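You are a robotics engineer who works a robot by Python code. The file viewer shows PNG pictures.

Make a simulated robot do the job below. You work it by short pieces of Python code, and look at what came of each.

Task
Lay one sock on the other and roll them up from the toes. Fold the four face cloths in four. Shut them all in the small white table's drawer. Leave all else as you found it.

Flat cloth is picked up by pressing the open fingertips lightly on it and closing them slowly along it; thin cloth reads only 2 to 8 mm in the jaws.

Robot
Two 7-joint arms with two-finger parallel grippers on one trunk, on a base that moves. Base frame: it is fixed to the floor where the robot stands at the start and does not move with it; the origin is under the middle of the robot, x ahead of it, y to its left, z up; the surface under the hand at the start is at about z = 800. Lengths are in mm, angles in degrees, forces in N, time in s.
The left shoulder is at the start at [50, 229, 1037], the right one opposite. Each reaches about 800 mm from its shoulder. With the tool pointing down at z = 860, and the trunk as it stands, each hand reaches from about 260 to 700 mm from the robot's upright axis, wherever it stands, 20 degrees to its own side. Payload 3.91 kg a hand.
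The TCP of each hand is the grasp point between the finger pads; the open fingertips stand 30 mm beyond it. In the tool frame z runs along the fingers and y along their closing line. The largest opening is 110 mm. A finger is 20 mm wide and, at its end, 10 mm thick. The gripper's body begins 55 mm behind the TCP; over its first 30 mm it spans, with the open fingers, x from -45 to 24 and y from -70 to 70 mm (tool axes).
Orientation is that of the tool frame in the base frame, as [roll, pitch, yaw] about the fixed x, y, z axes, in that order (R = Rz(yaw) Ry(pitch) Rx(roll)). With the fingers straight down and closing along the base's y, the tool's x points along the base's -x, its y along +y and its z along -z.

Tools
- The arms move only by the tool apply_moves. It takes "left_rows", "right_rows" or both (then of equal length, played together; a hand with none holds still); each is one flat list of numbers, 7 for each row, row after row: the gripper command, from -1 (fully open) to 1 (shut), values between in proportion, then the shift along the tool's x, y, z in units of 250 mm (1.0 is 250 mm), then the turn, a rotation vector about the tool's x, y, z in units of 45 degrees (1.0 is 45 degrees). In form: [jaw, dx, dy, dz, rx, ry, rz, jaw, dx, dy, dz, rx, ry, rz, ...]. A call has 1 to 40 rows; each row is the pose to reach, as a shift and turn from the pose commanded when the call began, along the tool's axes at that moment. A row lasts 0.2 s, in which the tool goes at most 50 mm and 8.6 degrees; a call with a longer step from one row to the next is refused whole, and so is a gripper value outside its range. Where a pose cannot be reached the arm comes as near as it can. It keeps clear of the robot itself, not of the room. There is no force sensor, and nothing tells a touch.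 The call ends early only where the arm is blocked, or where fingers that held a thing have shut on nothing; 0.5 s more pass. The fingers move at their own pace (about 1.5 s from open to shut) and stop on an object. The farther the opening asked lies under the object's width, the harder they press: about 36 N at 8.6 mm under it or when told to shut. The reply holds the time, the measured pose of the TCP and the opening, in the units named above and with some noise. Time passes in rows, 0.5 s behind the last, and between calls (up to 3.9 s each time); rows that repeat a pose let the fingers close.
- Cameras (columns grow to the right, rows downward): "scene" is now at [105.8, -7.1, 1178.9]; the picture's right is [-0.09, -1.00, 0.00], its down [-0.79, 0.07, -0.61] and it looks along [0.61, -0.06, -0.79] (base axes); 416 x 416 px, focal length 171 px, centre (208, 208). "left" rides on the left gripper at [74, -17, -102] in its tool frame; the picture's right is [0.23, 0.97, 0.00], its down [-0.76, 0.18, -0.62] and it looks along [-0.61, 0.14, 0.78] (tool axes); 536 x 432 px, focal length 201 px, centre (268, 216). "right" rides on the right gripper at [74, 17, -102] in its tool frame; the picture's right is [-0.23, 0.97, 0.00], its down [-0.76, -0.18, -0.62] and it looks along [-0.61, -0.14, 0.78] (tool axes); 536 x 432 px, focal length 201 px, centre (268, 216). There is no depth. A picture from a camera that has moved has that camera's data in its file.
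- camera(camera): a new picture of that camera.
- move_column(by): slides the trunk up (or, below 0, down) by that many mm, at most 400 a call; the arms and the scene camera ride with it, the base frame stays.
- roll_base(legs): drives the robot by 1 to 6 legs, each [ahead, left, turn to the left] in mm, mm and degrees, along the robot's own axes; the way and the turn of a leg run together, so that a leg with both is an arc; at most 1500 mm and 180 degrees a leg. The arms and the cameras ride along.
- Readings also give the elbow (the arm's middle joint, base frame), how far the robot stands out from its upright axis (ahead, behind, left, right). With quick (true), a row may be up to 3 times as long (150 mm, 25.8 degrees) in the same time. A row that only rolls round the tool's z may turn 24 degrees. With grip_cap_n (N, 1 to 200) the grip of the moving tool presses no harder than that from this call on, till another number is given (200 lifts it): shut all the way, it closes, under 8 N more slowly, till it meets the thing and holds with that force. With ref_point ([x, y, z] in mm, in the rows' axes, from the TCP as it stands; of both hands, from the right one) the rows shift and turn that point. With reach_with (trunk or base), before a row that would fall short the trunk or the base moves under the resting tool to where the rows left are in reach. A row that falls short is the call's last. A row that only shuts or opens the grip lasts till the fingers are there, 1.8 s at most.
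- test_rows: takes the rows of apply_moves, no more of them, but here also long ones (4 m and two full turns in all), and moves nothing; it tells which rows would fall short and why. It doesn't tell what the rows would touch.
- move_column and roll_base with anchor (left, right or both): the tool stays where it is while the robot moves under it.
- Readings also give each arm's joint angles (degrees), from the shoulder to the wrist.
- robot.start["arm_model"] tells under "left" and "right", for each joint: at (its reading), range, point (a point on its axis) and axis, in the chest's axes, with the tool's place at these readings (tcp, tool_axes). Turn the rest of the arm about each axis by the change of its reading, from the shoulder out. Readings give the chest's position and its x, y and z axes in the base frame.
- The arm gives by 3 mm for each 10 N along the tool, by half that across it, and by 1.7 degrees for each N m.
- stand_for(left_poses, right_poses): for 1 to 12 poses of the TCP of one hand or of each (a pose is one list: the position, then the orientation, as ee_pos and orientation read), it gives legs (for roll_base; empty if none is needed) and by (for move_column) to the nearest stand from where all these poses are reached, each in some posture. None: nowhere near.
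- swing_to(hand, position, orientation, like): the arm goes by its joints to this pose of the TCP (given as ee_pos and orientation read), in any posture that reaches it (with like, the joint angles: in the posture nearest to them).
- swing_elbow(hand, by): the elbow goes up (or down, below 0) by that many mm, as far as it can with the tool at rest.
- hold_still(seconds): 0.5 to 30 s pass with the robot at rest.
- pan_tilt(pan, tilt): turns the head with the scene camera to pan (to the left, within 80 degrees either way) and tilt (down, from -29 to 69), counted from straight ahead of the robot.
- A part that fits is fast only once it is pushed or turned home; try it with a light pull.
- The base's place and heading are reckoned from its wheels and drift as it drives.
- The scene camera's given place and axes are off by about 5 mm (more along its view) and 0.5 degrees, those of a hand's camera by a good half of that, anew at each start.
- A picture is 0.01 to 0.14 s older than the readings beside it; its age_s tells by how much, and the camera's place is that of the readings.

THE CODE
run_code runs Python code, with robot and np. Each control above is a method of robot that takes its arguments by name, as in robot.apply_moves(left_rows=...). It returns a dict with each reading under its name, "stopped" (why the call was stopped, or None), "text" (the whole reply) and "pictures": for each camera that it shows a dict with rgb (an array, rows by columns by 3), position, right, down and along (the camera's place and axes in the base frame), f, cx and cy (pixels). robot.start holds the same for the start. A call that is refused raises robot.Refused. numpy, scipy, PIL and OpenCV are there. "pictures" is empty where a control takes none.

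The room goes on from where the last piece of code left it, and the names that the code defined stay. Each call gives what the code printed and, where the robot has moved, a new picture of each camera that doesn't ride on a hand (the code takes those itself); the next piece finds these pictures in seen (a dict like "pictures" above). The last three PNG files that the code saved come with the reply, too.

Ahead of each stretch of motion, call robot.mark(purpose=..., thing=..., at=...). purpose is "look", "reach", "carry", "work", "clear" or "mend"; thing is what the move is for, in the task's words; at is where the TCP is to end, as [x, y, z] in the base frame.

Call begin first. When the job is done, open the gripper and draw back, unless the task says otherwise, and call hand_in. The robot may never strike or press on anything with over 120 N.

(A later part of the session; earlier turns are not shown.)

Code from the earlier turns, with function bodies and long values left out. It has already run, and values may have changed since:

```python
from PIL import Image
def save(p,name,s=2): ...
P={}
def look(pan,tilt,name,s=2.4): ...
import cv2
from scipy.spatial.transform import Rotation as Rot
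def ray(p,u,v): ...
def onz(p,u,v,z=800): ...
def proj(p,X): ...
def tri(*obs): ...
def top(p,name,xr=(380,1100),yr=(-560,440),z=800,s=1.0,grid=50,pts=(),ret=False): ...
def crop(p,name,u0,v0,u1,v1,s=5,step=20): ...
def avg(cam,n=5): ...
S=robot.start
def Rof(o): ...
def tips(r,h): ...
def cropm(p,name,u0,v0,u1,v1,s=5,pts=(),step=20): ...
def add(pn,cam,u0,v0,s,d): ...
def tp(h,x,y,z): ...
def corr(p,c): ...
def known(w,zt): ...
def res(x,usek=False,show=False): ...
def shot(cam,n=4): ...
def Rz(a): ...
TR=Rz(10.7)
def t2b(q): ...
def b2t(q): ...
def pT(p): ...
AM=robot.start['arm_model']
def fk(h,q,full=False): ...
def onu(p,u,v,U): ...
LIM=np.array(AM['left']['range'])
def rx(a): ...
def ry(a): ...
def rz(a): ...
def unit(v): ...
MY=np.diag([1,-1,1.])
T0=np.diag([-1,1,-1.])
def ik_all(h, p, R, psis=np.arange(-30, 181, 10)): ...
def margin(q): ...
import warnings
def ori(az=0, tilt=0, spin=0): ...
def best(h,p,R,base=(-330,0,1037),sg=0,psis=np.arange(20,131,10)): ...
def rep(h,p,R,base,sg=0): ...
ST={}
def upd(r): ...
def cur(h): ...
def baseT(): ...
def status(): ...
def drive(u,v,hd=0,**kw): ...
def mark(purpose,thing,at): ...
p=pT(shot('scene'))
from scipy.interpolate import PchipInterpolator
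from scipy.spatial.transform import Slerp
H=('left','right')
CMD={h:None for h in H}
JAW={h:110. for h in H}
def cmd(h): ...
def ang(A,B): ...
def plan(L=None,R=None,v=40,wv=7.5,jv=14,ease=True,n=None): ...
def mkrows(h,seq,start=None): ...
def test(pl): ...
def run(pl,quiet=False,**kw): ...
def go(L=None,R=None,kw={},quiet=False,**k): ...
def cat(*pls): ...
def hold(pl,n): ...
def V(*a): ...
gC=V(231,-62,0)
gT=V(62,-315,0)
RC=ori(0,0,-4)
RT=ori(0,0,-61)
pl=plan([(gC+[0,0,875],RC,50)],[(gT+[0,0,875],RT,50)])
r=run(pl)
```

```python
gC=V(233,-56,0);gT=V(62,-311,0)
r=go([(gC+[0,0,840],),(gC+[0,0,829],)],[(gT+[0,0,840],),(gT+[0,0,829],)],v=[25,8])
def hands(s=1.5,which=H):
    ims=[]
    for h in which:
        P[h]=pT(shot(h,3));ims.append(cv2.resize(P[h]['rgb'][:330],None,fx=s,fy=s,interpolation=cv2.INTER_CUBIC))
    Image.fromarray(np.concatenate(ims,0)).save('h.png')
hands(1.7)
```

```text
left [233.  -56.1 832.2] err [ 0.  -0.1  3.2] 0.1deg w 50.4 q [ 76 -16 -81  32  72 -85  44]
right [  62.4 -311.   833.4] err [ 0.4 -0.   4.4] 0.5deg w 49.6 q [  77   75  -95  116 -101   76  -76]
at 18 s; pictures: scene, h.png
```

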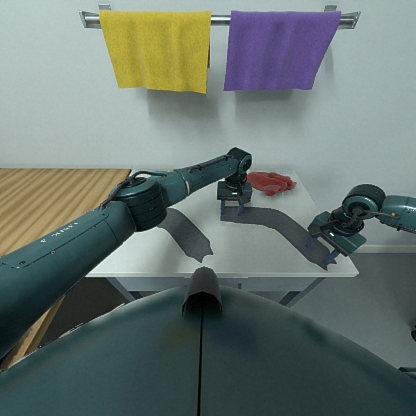

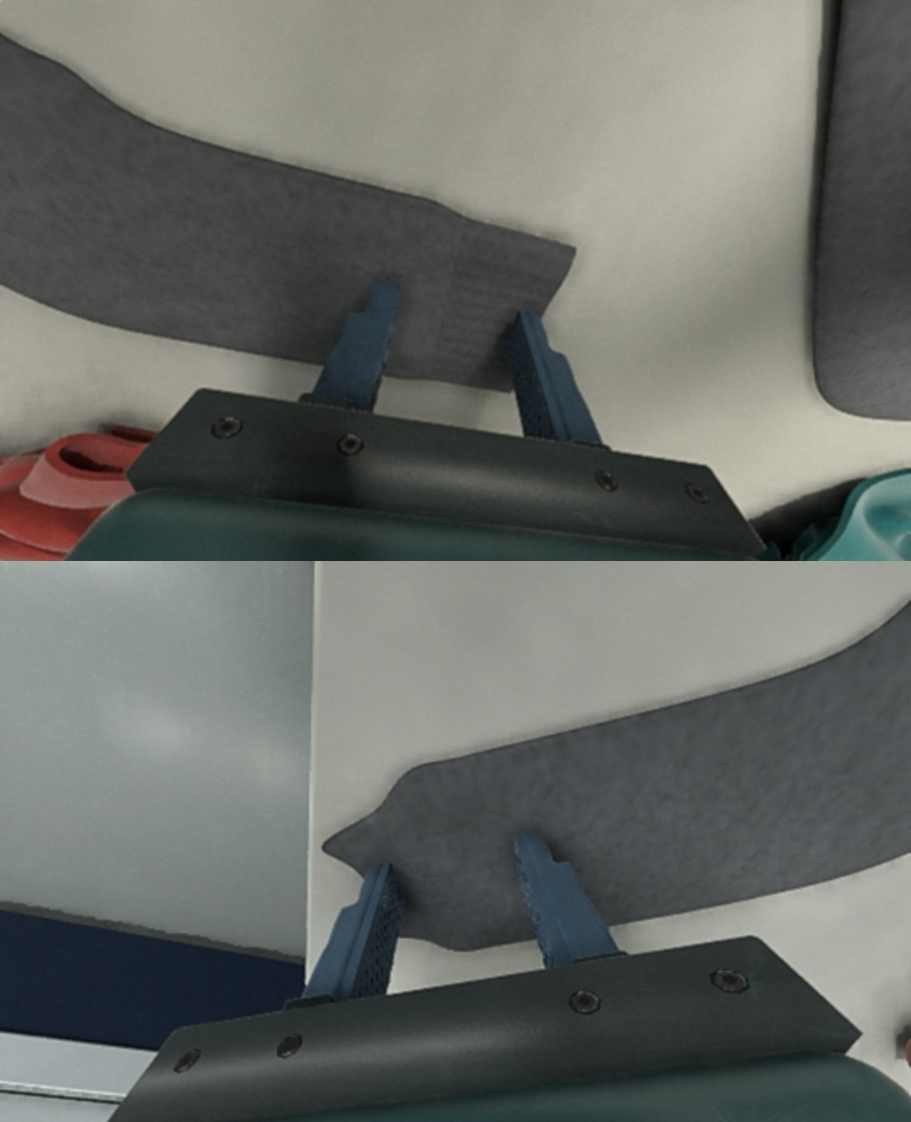

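```python
dC=-RC[:,1]*np.sign(RC[1,1]);dT=RT[:,1]*np.sign(RT[0,1])
print(dC,dT)
pl=plan([(gC+dC*18+[0,0,830.3],None,14)],[(gT+dT*18+[0,0,831.3],None,14)],jv=7,ease=False)
pl['left']+= [(gC+dC*22+[0,0,830.5],RC,0)]*2;pl['right']+=[(gT+dT*22+[0,0,831.5],RT,0)]*2
r=run(pl);hands(1.7)
```

```text
[-0.1 -1.  -0. ] [0.9 0.5 0. ]
left [231.  -77.6 832.5] err [-0.5  0.3  2. ] 0.3deg w 4.2 q [ 76 -23 -81  23  72 -84  41]
right [  81.3 -300.3  833.5] err [0. 0. 2.] 0.2deg w 4.2 q [  79   70  -97  113 -100   76  -75]
at 19 s; pictures: scene, h.png
```

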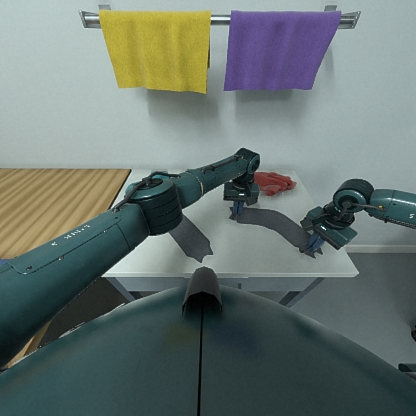

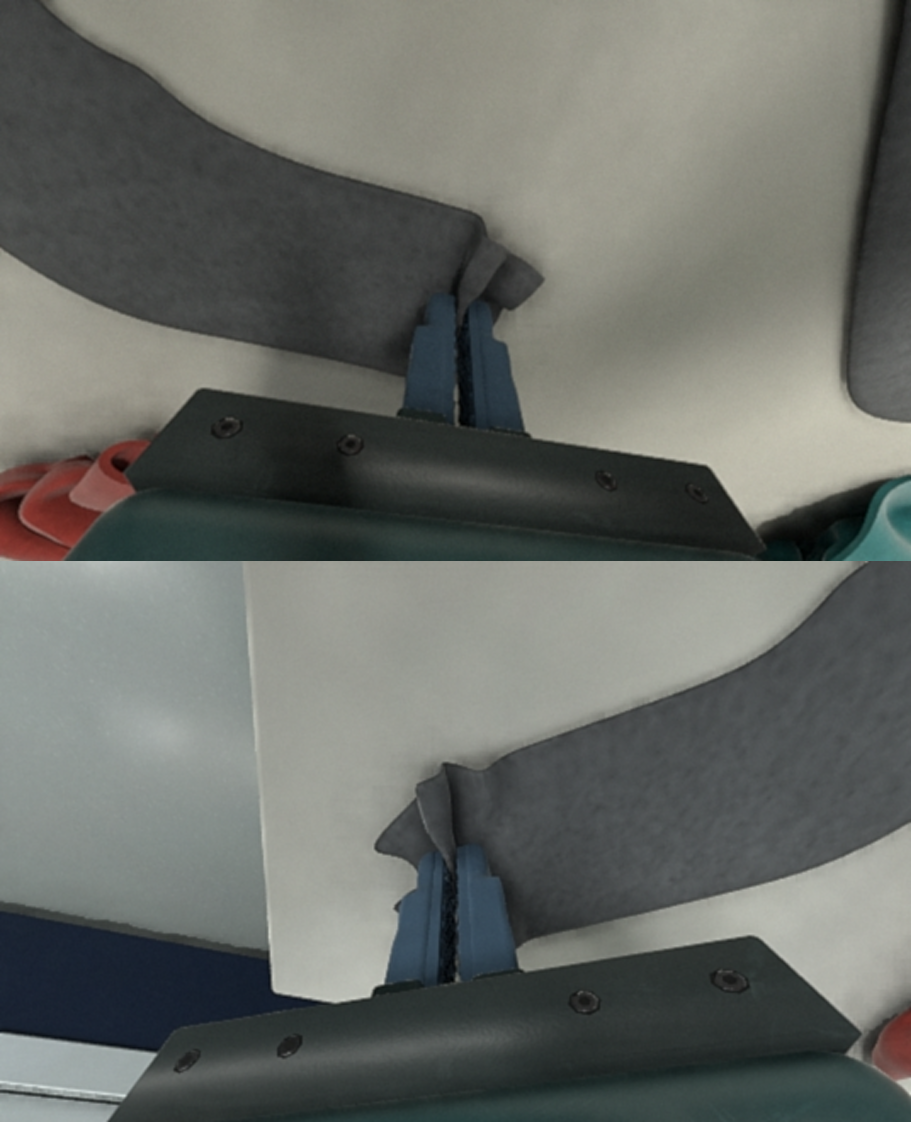

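```python
def xf(p): return Rz(9.9)@(np.array([p[0],p[1],0])-V(233,-24,0))+V(202,374,0)
pL,pR=CMD['left'][0].copy(),CMD['right'][0].copy()
eL=xf(pL-V(0,5,0))+V(0,4,0);eR=xf(pR);RC2=Rz(9.9)@RC;RT2=Rz(9.9)@RT
nrm=V(.91,-.41,0);print(eL,eR)
Z=lambda z:V(0,0,z)
xy=lambda p:V(p[0],p[1],0)
pl=plan([(xy(pL)+V(0,12,895),),(xy(pL)+V(5,110,935),),(eL+nrm*35+Z(930),RC2)],[(xy(pR)+V(0,14,895),),(xy(pR)+V(10,112,935),),(eR+nrm*35+Z(930),RT2)],v=32)
t=test(pl)
if 'every row' in t['text']:
    mark('carry','sock',eL+Z(832));run(pl)
    hands(1.5)
    p=pT(shot('scene'));crop(p,'a.png',70,130,290,290,4.5)
```

```text
[210.6 319.7   0. ] [100.   75.7   0. ]
15 rows: every row is in reach
left [242.5 305.1 929.7] err [-0.  -0.2 -0.3] 0.2deg w 4.2 q [ 80  41 -74  75  80 -97  38]
right [131.7  61.4 929.8] err [-0.2  0.1 -0.2] 0.3deg w 3.9 q [ 90   8 -90  86 -90  90 -52]
at 23 s; pictures: scene, h.png, a.png
```

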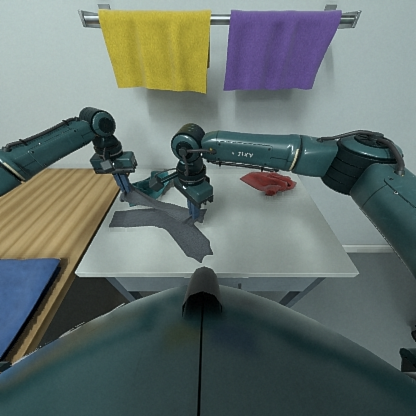

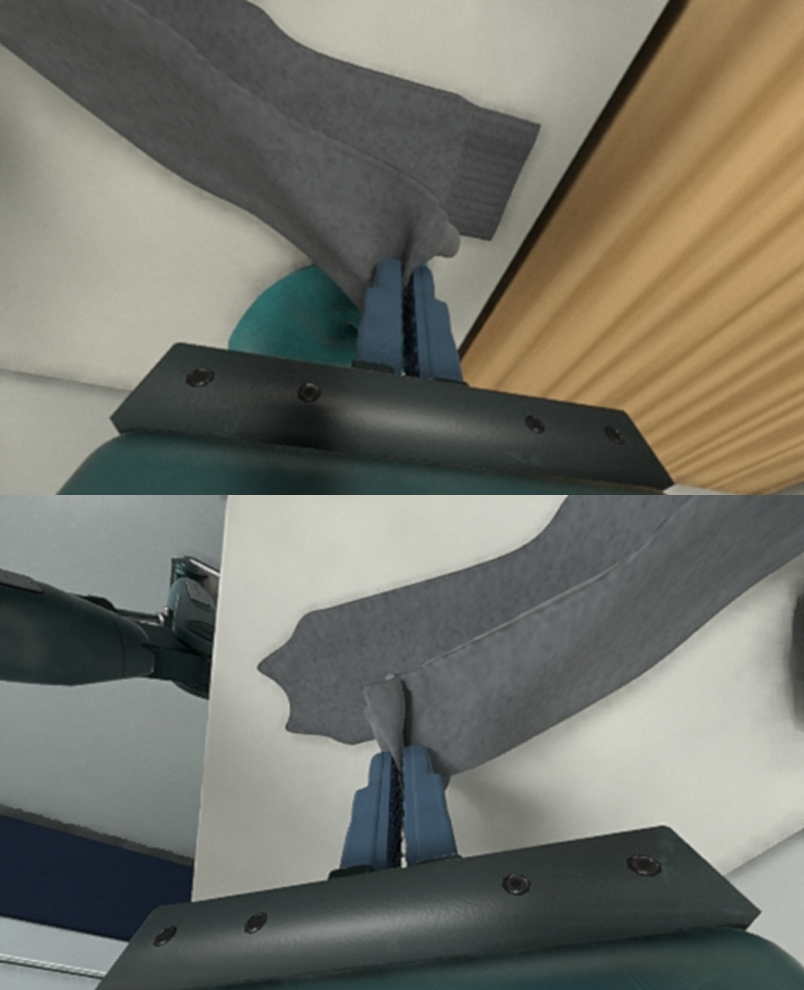

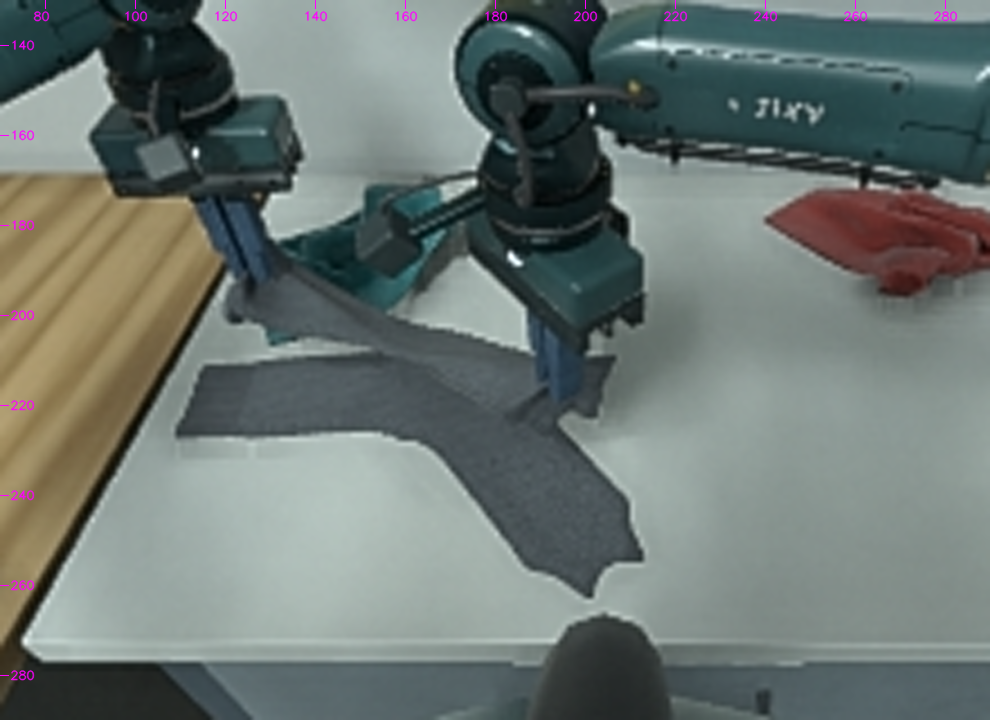

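```python
pl=plan([(eL+nrm*22+Z(880),),(eL+nrm*6+Z(850),),(eL+Z(835),)],[(eR+nrm*22+Z(880),),(eR+nrm*6+Z(850),),(eR+Z(836),)],v=[25,16,10])
run(pl);hands(1.5)
p=pT(shot('scene'));top(p,'a.png',(0,320),(-50,420),801,2)
```

```text
left [210.3 319.2 836.3] err [-0.3 -0.5  1.3] 0.3deg w 4.2 q [ 70  46 -76  81  77 -86  39]
right [ 99.7  75.6 836.7] err [-0.3 -0.1  0.7] 0.2deg w 3.9 q [ 81   6 -97  88 -99  82 -46]
at 25 s; pictures: scene, h.png, a.png
```

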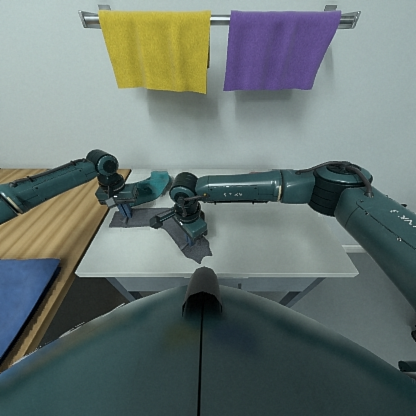

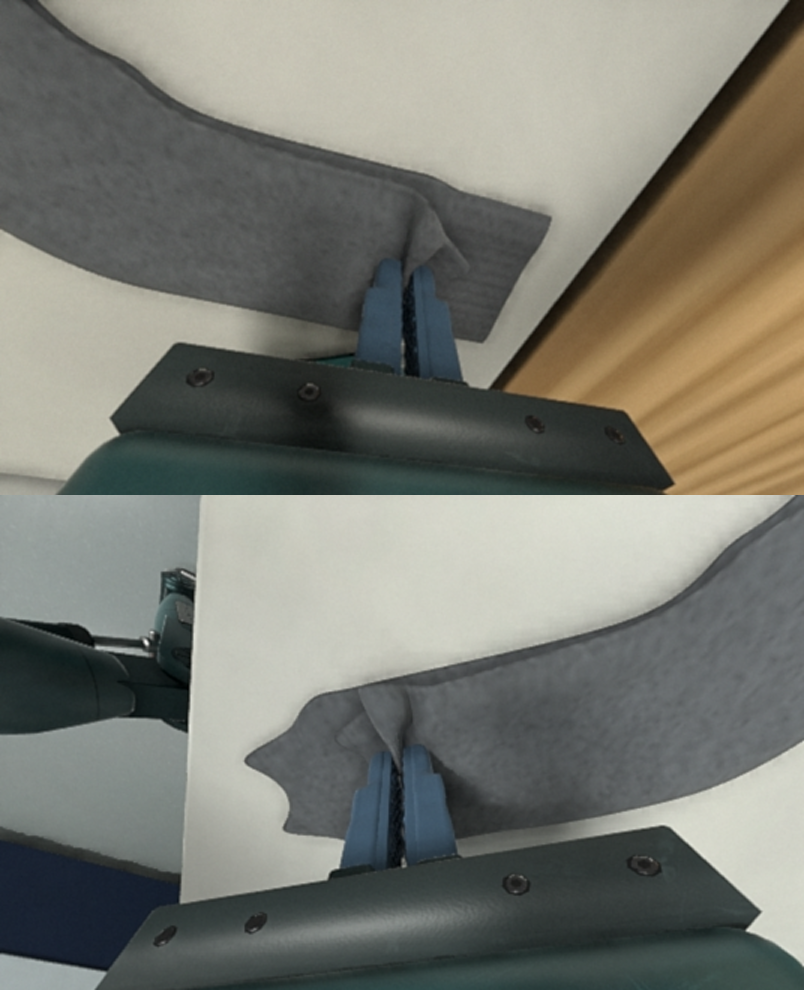

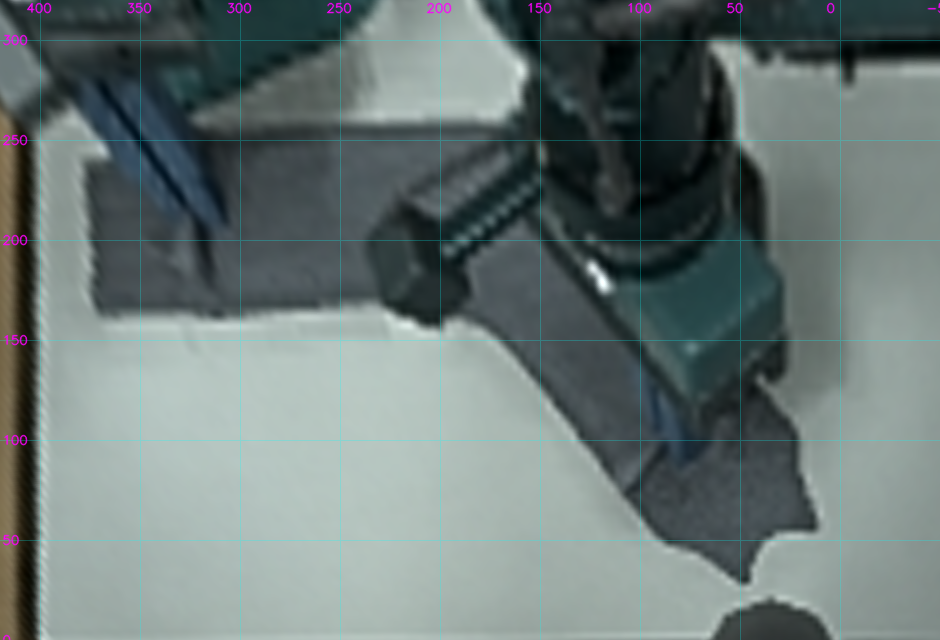

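```python
dC2=Rz(9.9)@dC;dT2=Rz(9.9)@dT
mark('clear','sock',eL+Z(900))
pl={'left':[(eL-dC2*(w-4)/2+Z(835.8),RC2,w) for w in(16,28,40,50,50)],'right':[(eR-dT2*(w-4)/2+Z(836.4),RT2,w) for w in(16,28,40,50,50)]}
run(pl,True)
go([(eL-dC2*23+Z(860),),(eL+V(-20,-10,905),)],[(eR-dT2*23+Z(860),),(V(90,-30,905),)],v=30)
hands(1.5)
p=pT(shot('scene'));top(p,'a.png',(0,320),(-50,420),801,2)
```

```text
left [190.8 309.1 905.3] err [ 0.2 -0.5  0.3] 0.3deg w 50.4 q [ 76  50 -75  90  81 -94  44]
right [ 89.4 -29.7 905.1] err [-0.6  0.3  0.1] 0.1deg w 50.1 q [ 88  27 -93 108 -93  87 -48]
at 28 s; pictures: scene, h.png, a.png
```

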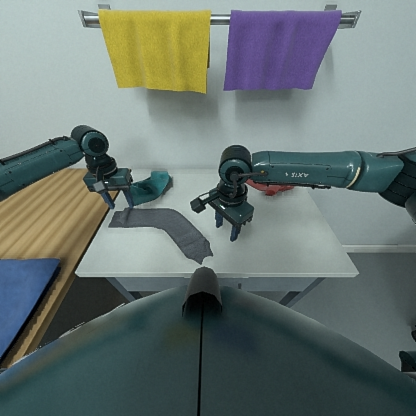

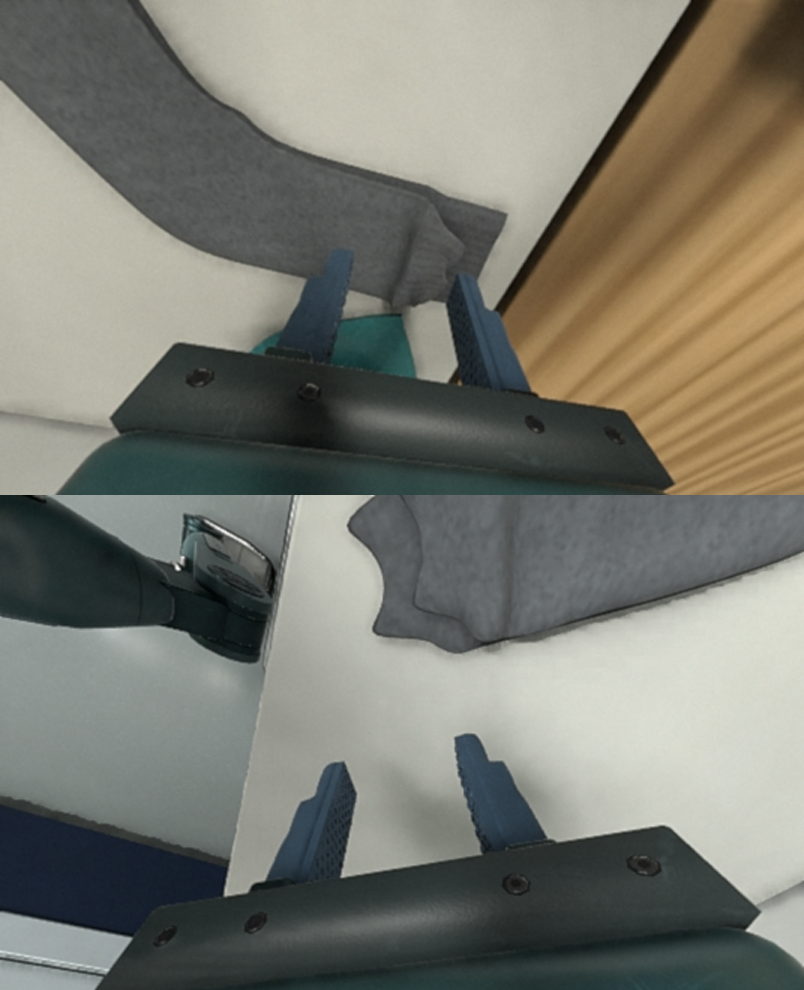

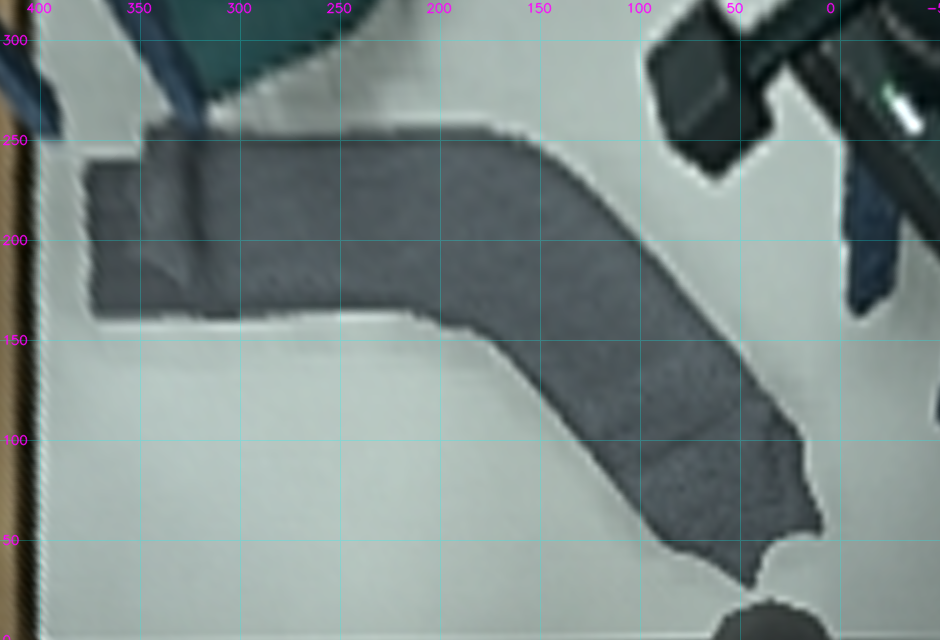

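```python
P['left']=pT(shot('left',8));P['right']=pT(shot('right',8))
def enh(name,g=1.0):
    im=np.array(Image.open(name)).astype(float);lab=cv2.cvtColor(im.astype(np.uint8),cv2.COLOR_RGB2LAB)
    lab[...,0]=cv2.createCLAHE(4*g,(3,3)).apply(lab[...,0]);Image.fromarray(cv2.cvtColor(lab,cv2.COLOR_LAB2RGB)).save(name)
crop(P['left'],'a.png',220,105,360,225,7);enh('a.png')
crop(P['right'],'b.png',215,0,400,125,5.5);enh('b.png')
top(P['right'],'c.png',(0,180),(-30,170),803,4.5,25);enh('c.png')
```

```text
at 28 s; pictures: a.png, b.png, c.png
```

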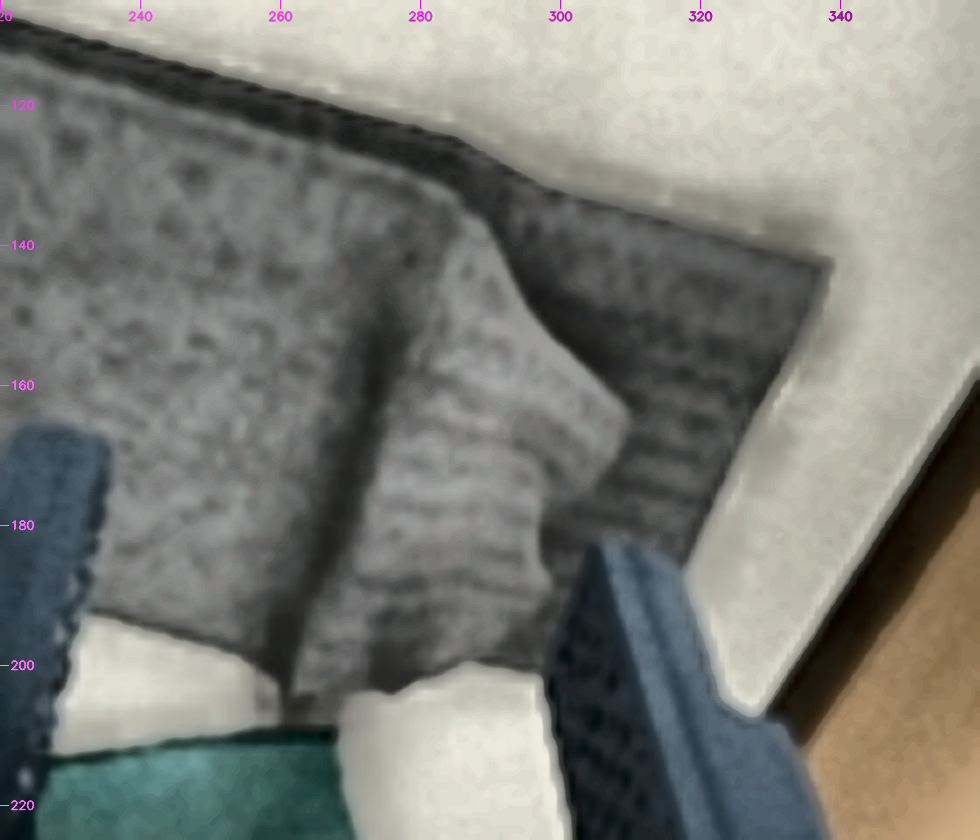

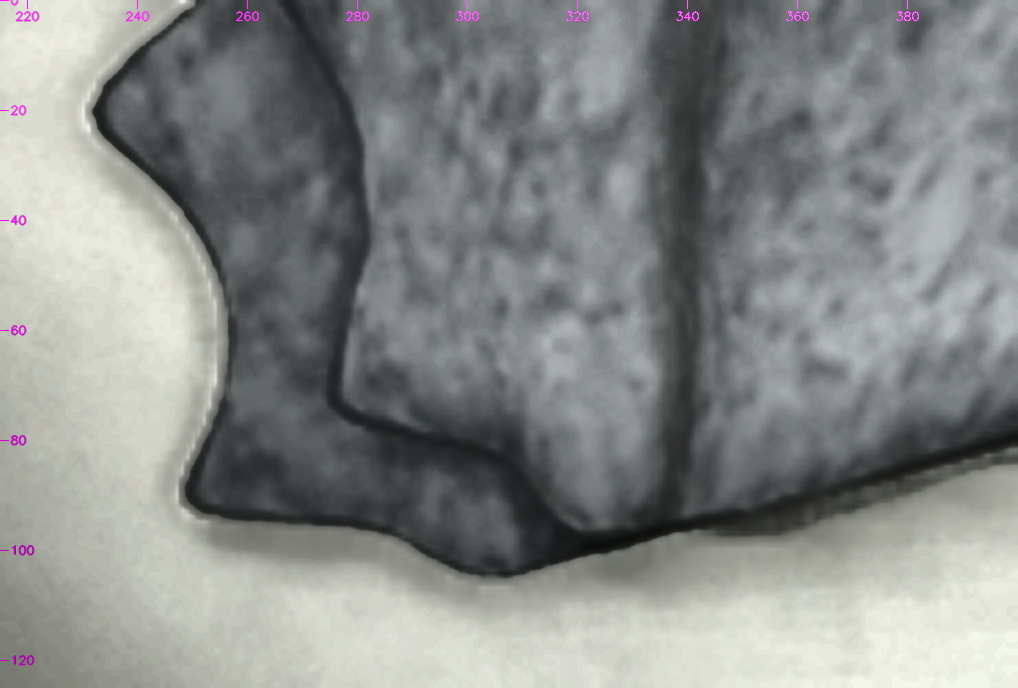

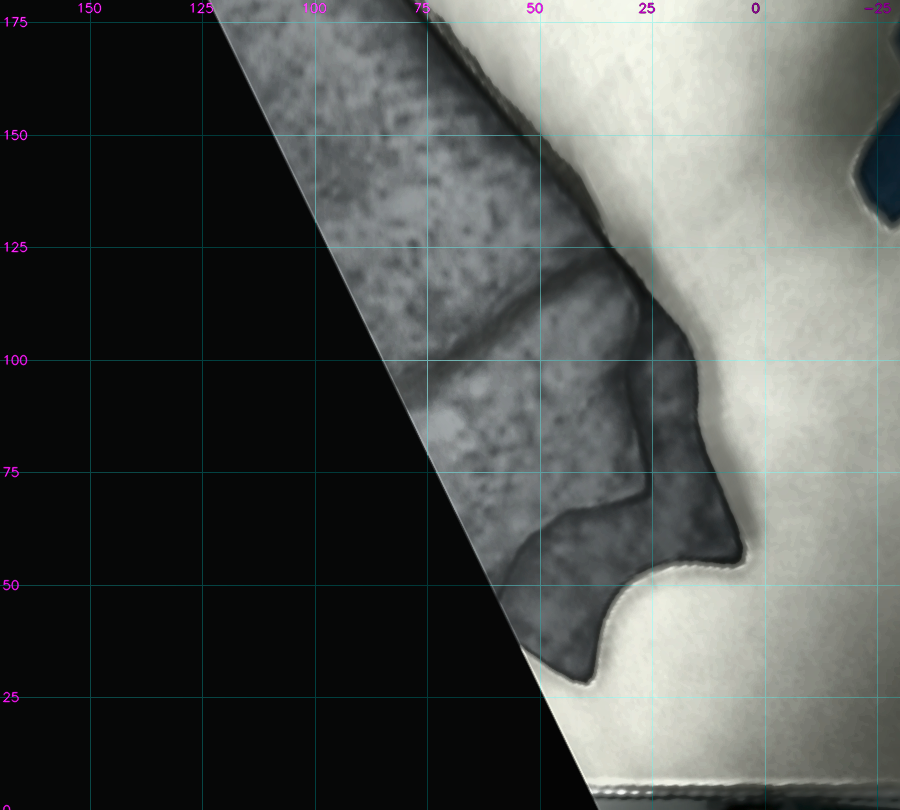

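```python
AZ=39.;d=V(np.cos(np.radians(AZ)),np.sin(np.radians(AZ)),0);s0=V(48,33,0)
R1=ori(AZ,0,AZ-90)
g=s0+d*40
mark('reach','socks',g+Z(832))
pl=plan([(V(140,170,905),ori(0,0,-25),58),(g+Z(868),R1,58)],[(V(100,-170,925),),(V(110,-240,930),)],v=38)
test(pl);run(pl)
P['left']=pT(shot('left',5));save(P['left'],'a.png',1.8);top(P['left'],'b.png',(0,200),(-30,200),803,4,25,pts=[s0,s0+d*11,s0+d*69]);enh('b.png',.6)
```

```text
9 rows: every row is in reach
left [ 78.7  57.7 868.5] err [-0.4 -0.5  0.5] 0.2deg w 57.7 q [ 74  22 -84 106  75 -94  31]
right [ 109.6 -239.5  929.7] err [-0.4  0.5 -0.3] 0.2deg w 50.1 q [ 90  61 -91 112 -90  89 -77]
at 31 s; pictures: scene, a.png, b.png
```

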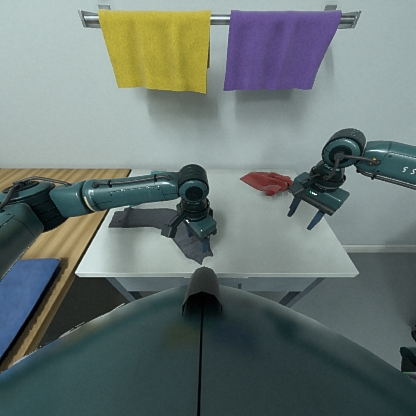

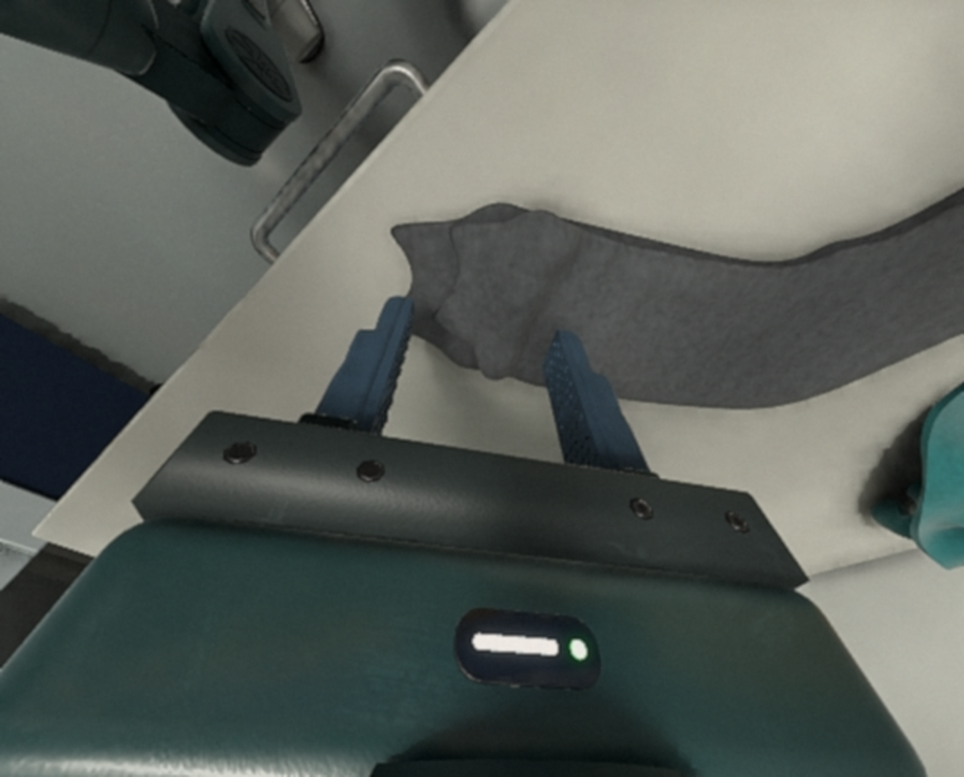

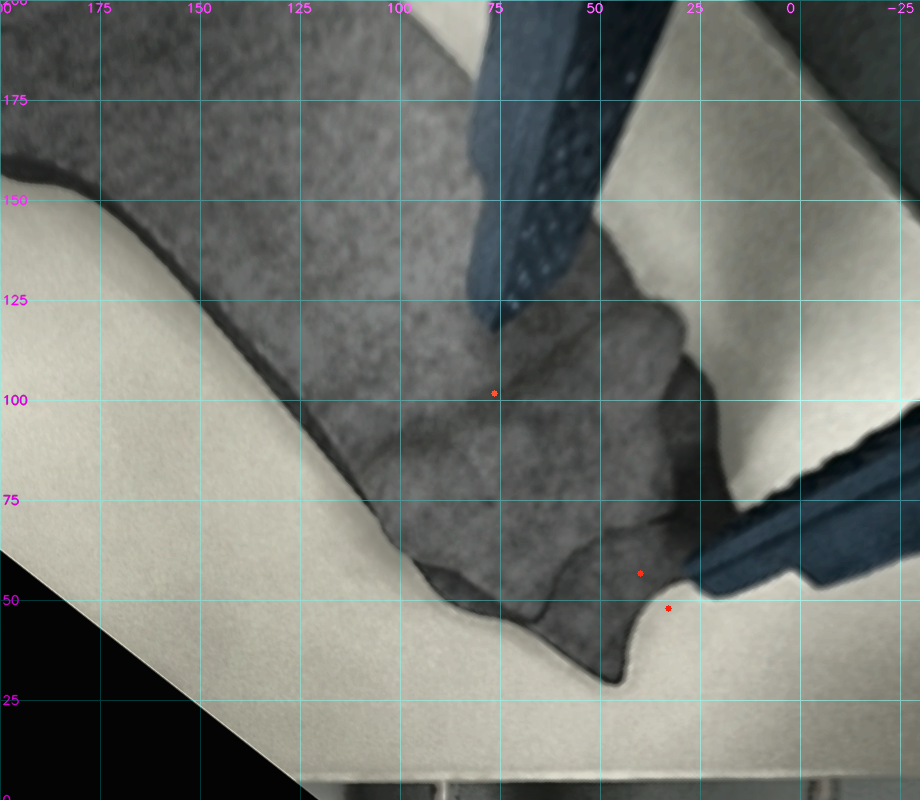

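```python
def tipP(tip,R,off=30): return np.array(tip,float)-off*R[:,2]
def Rr(t,az=None):
    az=AZ if az is None else az
    return ori(az,t,az-90)
s0=V(48,34,0)
pl=plan([(tipP(s0+d*41+Z(812),Rr(3.4)),Rr(3.4)),(tipP(s0+d*41+Z(801.5),Rr(3.4)),)],v=[25,8])
run(pl)
seq=[]
for w,t in((50,3.8),(42,4.3),(34,5),(26,6),(18,7),(0,7),(0,7)):
    we=max(w,10);seq.append((tipP(s0+d*(70-we/2)+Z(802.2),Rr(t)),Rr(t),w))
run({'left':seq},grip_cap_n=25)
P['left']=pT(shot('left',5));crop(P['left'],'a.png',150,80,400,280,4);enh('a.png',.6)
```

```text
left [ 78.5  58.7 832.7] err [-0.  -0.   1.3] 0.1deg w 57.7 q [ 71  21 -88 105  69 -92  32]
left [ 95.6  72.8 832.7] err [-0.1  0.2  0.7] 0.2deg w 5.3 q [ 72  22 -89 104  67 -92  31]
at 34 s; pictures: scene, a.png
```

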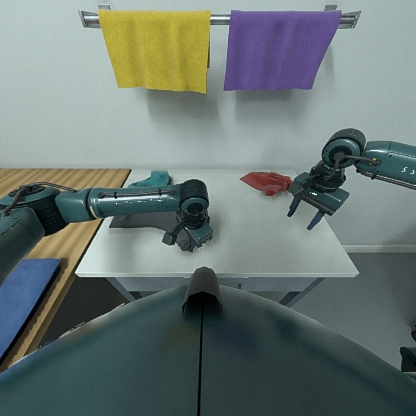

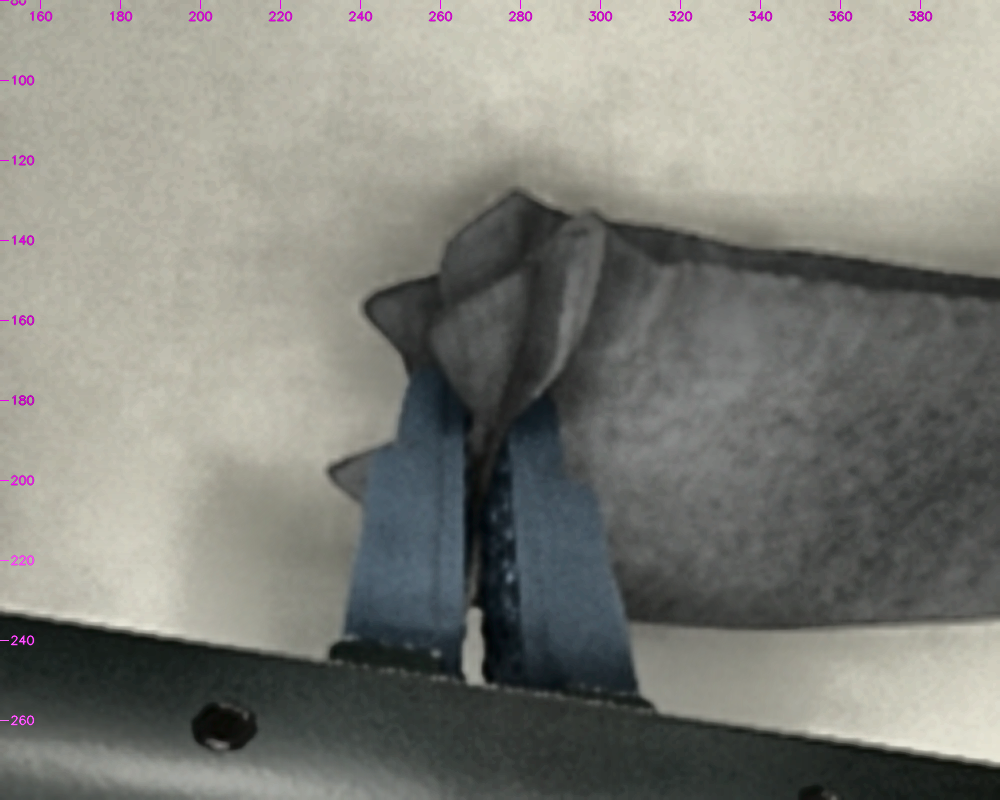

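```python
mark('work','socks',s0+d*125+Z(835))
def W(s,z,t,w=None,off=30,az=None,o=None):
    a=AZ if az is None else az;R=Rr(t,a)
    return (tipP((s0 if o is None else o)+V(np.cos(np.radians(a)),np.sin(np.radians(a)),0)*s+Z(z),R,off),R,w)
pl=plan([W(68,822,-8),W(82,836,-28),W(98,828,-45),W(102,818,-50)],v=22)
test(pl);run(pl)
def view(box=(110,50,440,300),s=3):
    P['left']=pT(shot('left',5));crop(P['left'],'a.png',*box,s);enh('a.png',.6)
    P['sc']=pT(shot('scene',5))
view();crop(P['sc'],'b.png',100,170,240,280,7);enh('b.png',.6)
```

```text
9 rows: every row is in reach
left [145.1 112.5 837.9] err [-0.  -0.1  0.6] 0.0deg w 5.3 q [  62   22  -69   59  111 -100  -15]
at 36 s; pictures: scene, a.png, b.png
```

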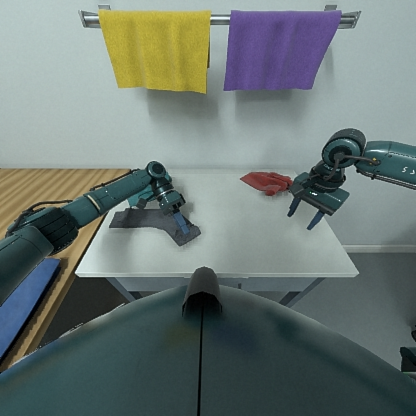

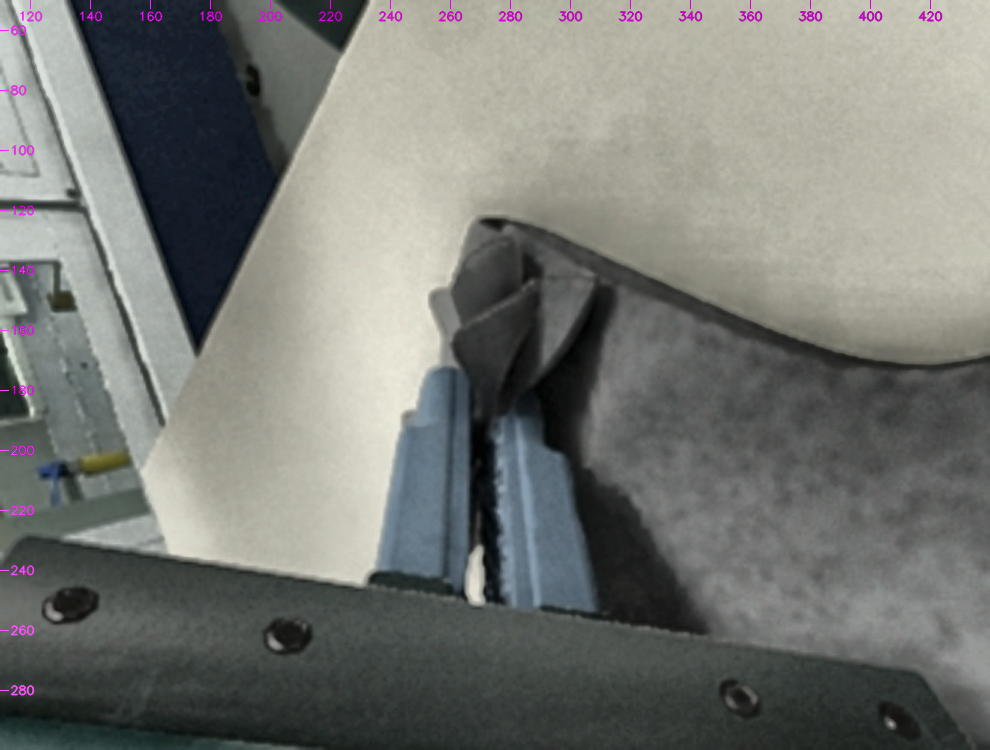

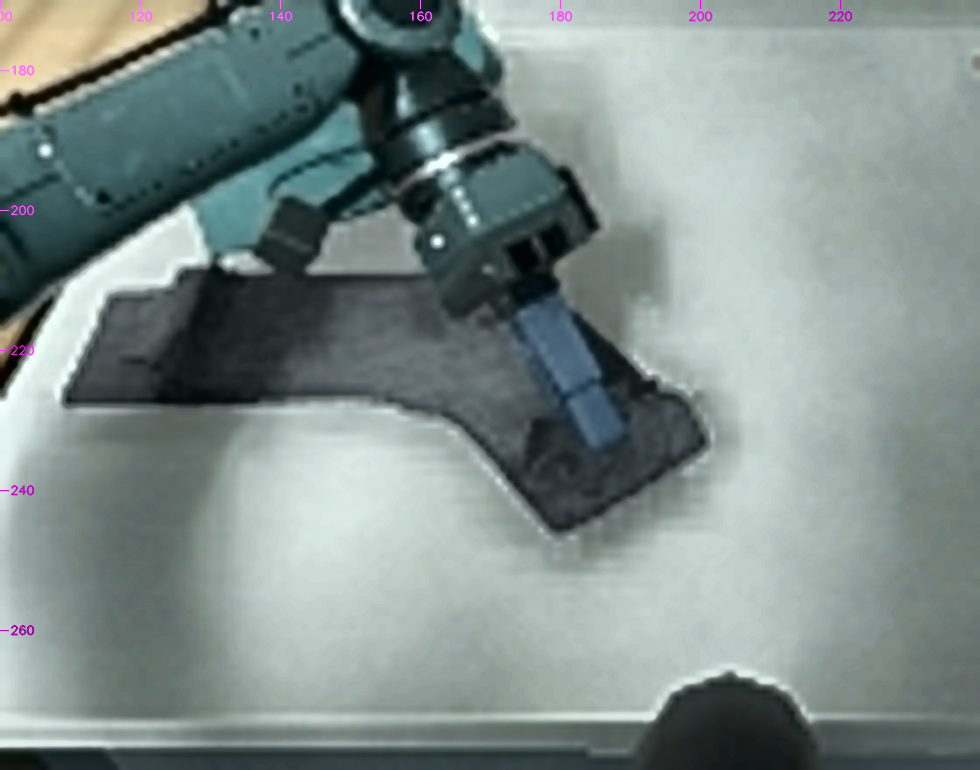

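```python
def rel(w,back=35,h='left',n=2):
    # open to w keeping the lower finger still, then draw back along the fingers
    p,R=cmd(h);w0=ST[h+'_width'];y=R[:,1]*np.sign(R[2,1]);p1=p+y*(w-w0)/2
    return [(p+(p1-p)*(i+1)/n,R,max(12,w0+(w-w0)*(i+1)/n)) for i in range(n)],p1-R[:,2]*back
seq,pb=rel(20,32)
run({'left':seq},True)
go([(pb,),W(100,862,-5,62)],v=30)
view((90,30,450,290))
top(P['left'],'b.png',(40,260),(0,240),812,4,25,pts=[s0+d*s for s in(60,80,100,120,140)]);enh('b.png',.6)
crop(P['sc'],'c.png',130,190,230,270,8);enh('c.png',.6)
```

```text
left [127.6  98.4 892.3] err [-0.2 -0.2  0.4] 0.3deg w 61.9 q [ 77  27 -81  98  84 -93  18]
at 39 s; pictures: scene, a.png, b.png, c.png
```

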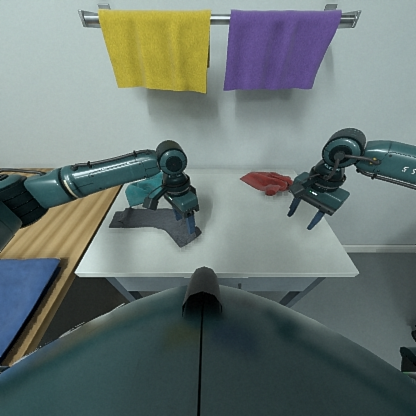

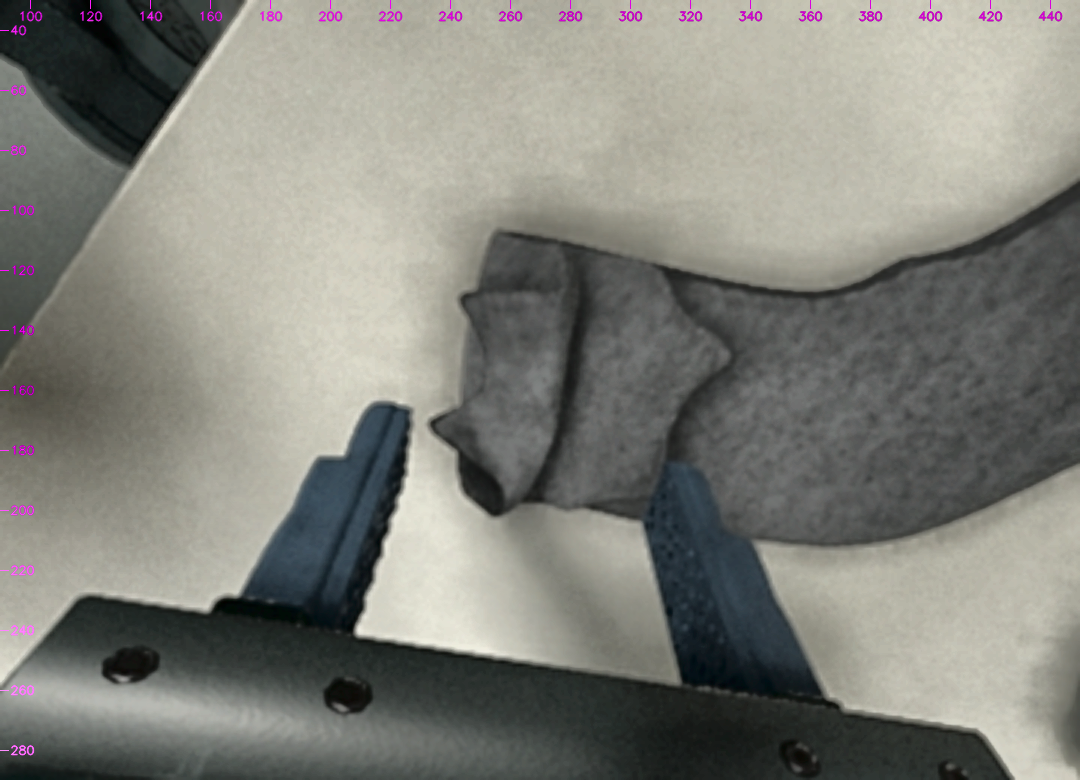

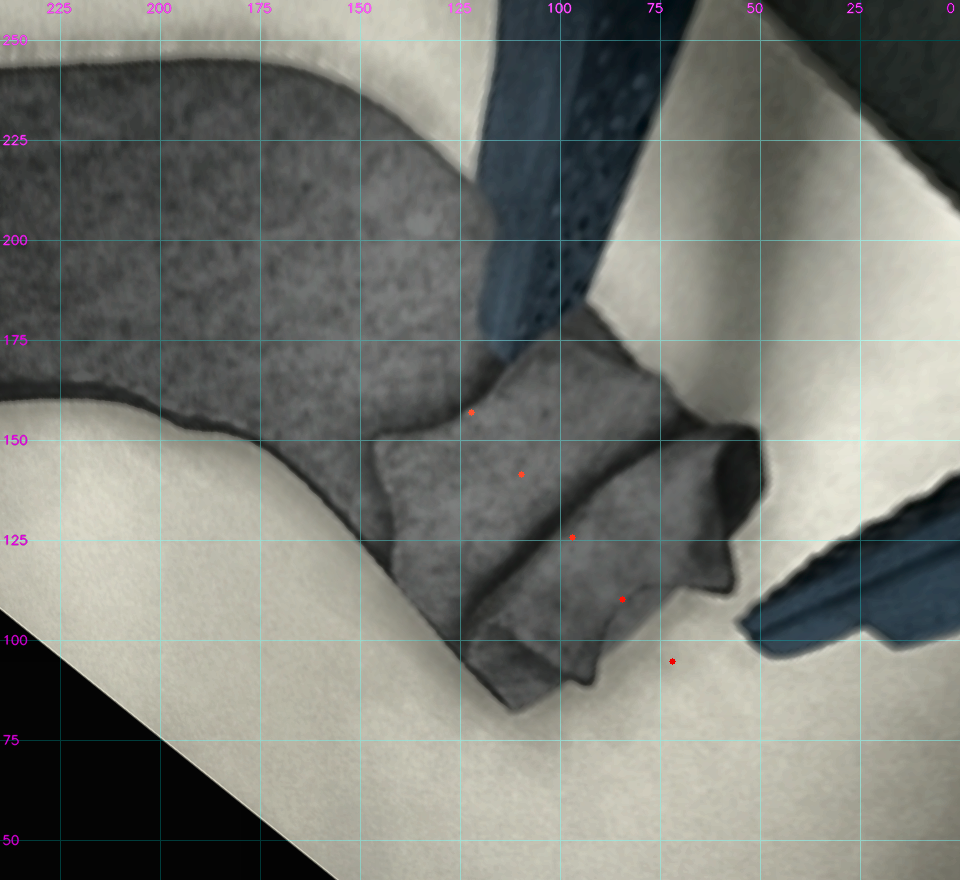

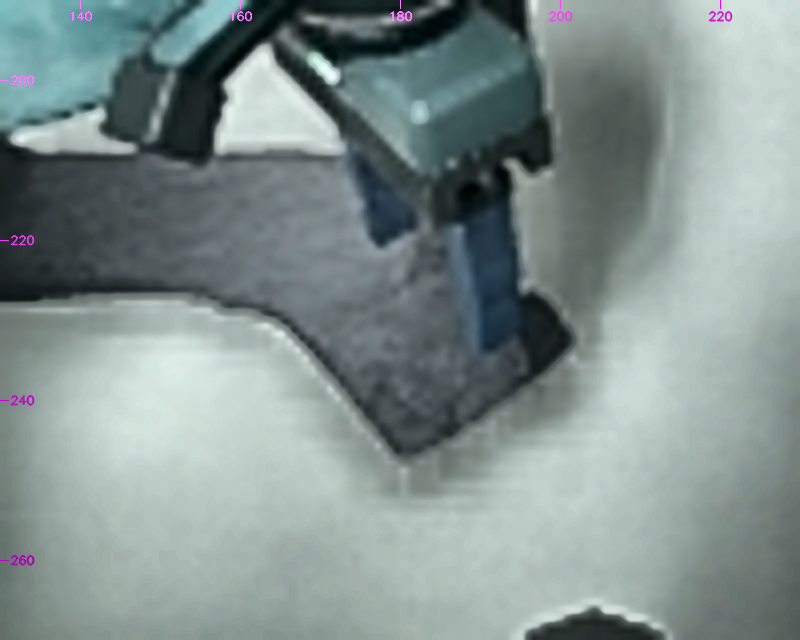

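```python
s0=V(50.8,30.5,0)
def straddle(sf,zf,w,zr=799.):
    # front fingertip's inner corner at (sf,zf); rear fingertip on zr
    t=np.degrees(np.arcsin((zf-zr)/(w+10)));c,s_=np.cos(np.radians(t)),np.sin(np.radians(t))
    return (sf-w/2*c,zf-w/2*s_,t)
a=straddle(133,809,66,798.5);print(a)
pl=plan([W(a[0]-2,a[1]+14,a[2],66),W(*a,66)],v=[28,9])
run(pl)
seq=[]
for w in(58,50,42,34,26):
    a=straddle(133-(66-w)*.15,809,w,798.8);seq.append(W(*a,w))
a=straddle(126,809,18,799);seq+=[W(*a,0)]*3;print(a)
run({'left':seq},grip_cap_n=12)
view((150,80,400,280),4)
```

```text
(np.float64(100.31646286925584), np.float64(804.4407894736842), np.float64(7.941265547991277))
left [125.3  90.5 834.6] err [-0.3 -0.5  0.4] 0.2deg w 65.0 q [ 74  23 -90 100  68 -90  26]
(np.float64(117.59355203745727), np.float64(805.7857142857143), np.float64(20.924832427638318))
left [133.6  97.3 836.2] err [-0.3 -0.5  2.4] 0.4deg w 32.5 q [ 76  21 -94 102  58 -95  32]
at 45 s; pictures: scene, a.png
```

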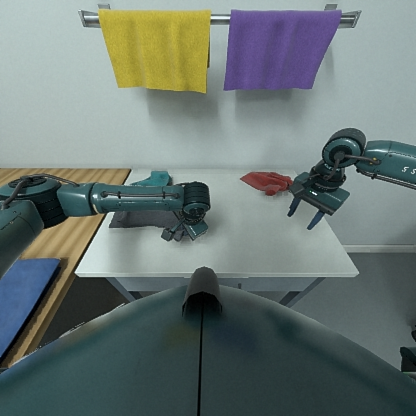

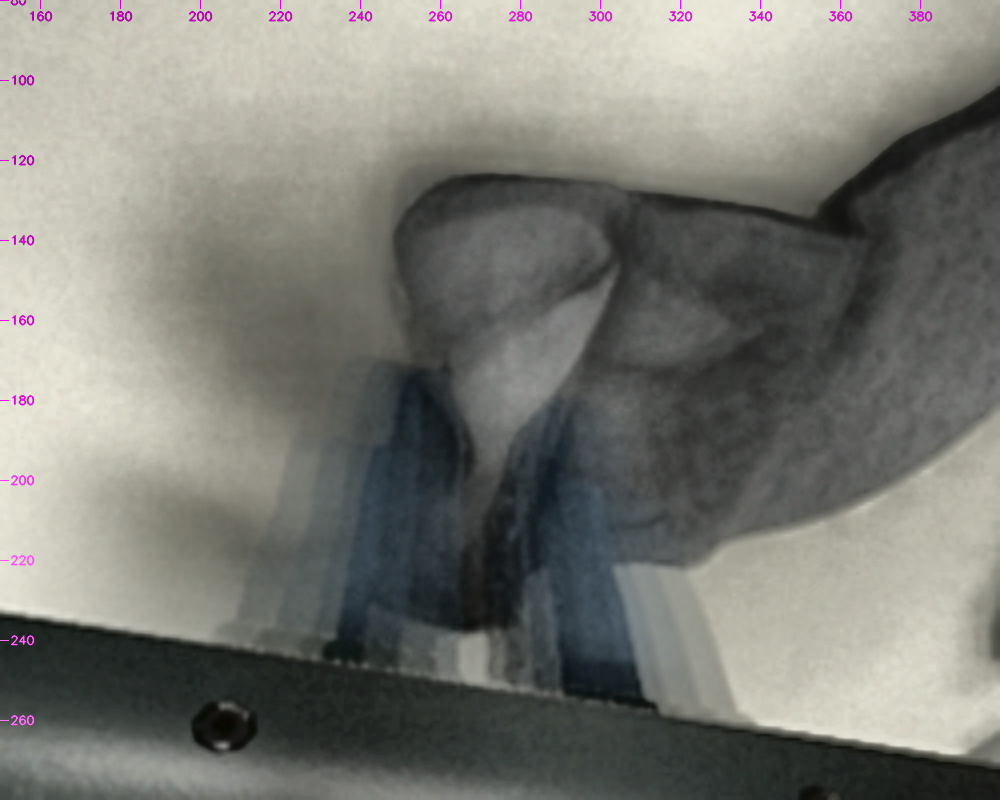

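```python
view((110,50,480,290),2.8)
crop(P['sc'],'b.png',100,170,240,280,7);enh('b.png',.6)
r=robot.camera(camera='left');print({k:v for k,v in r.items() if k!='pictures'})
```

```text
{'stopped': None, 'text': 'taken', 'taken': ''}
at 45 s; pictures: a.png, b.png
```

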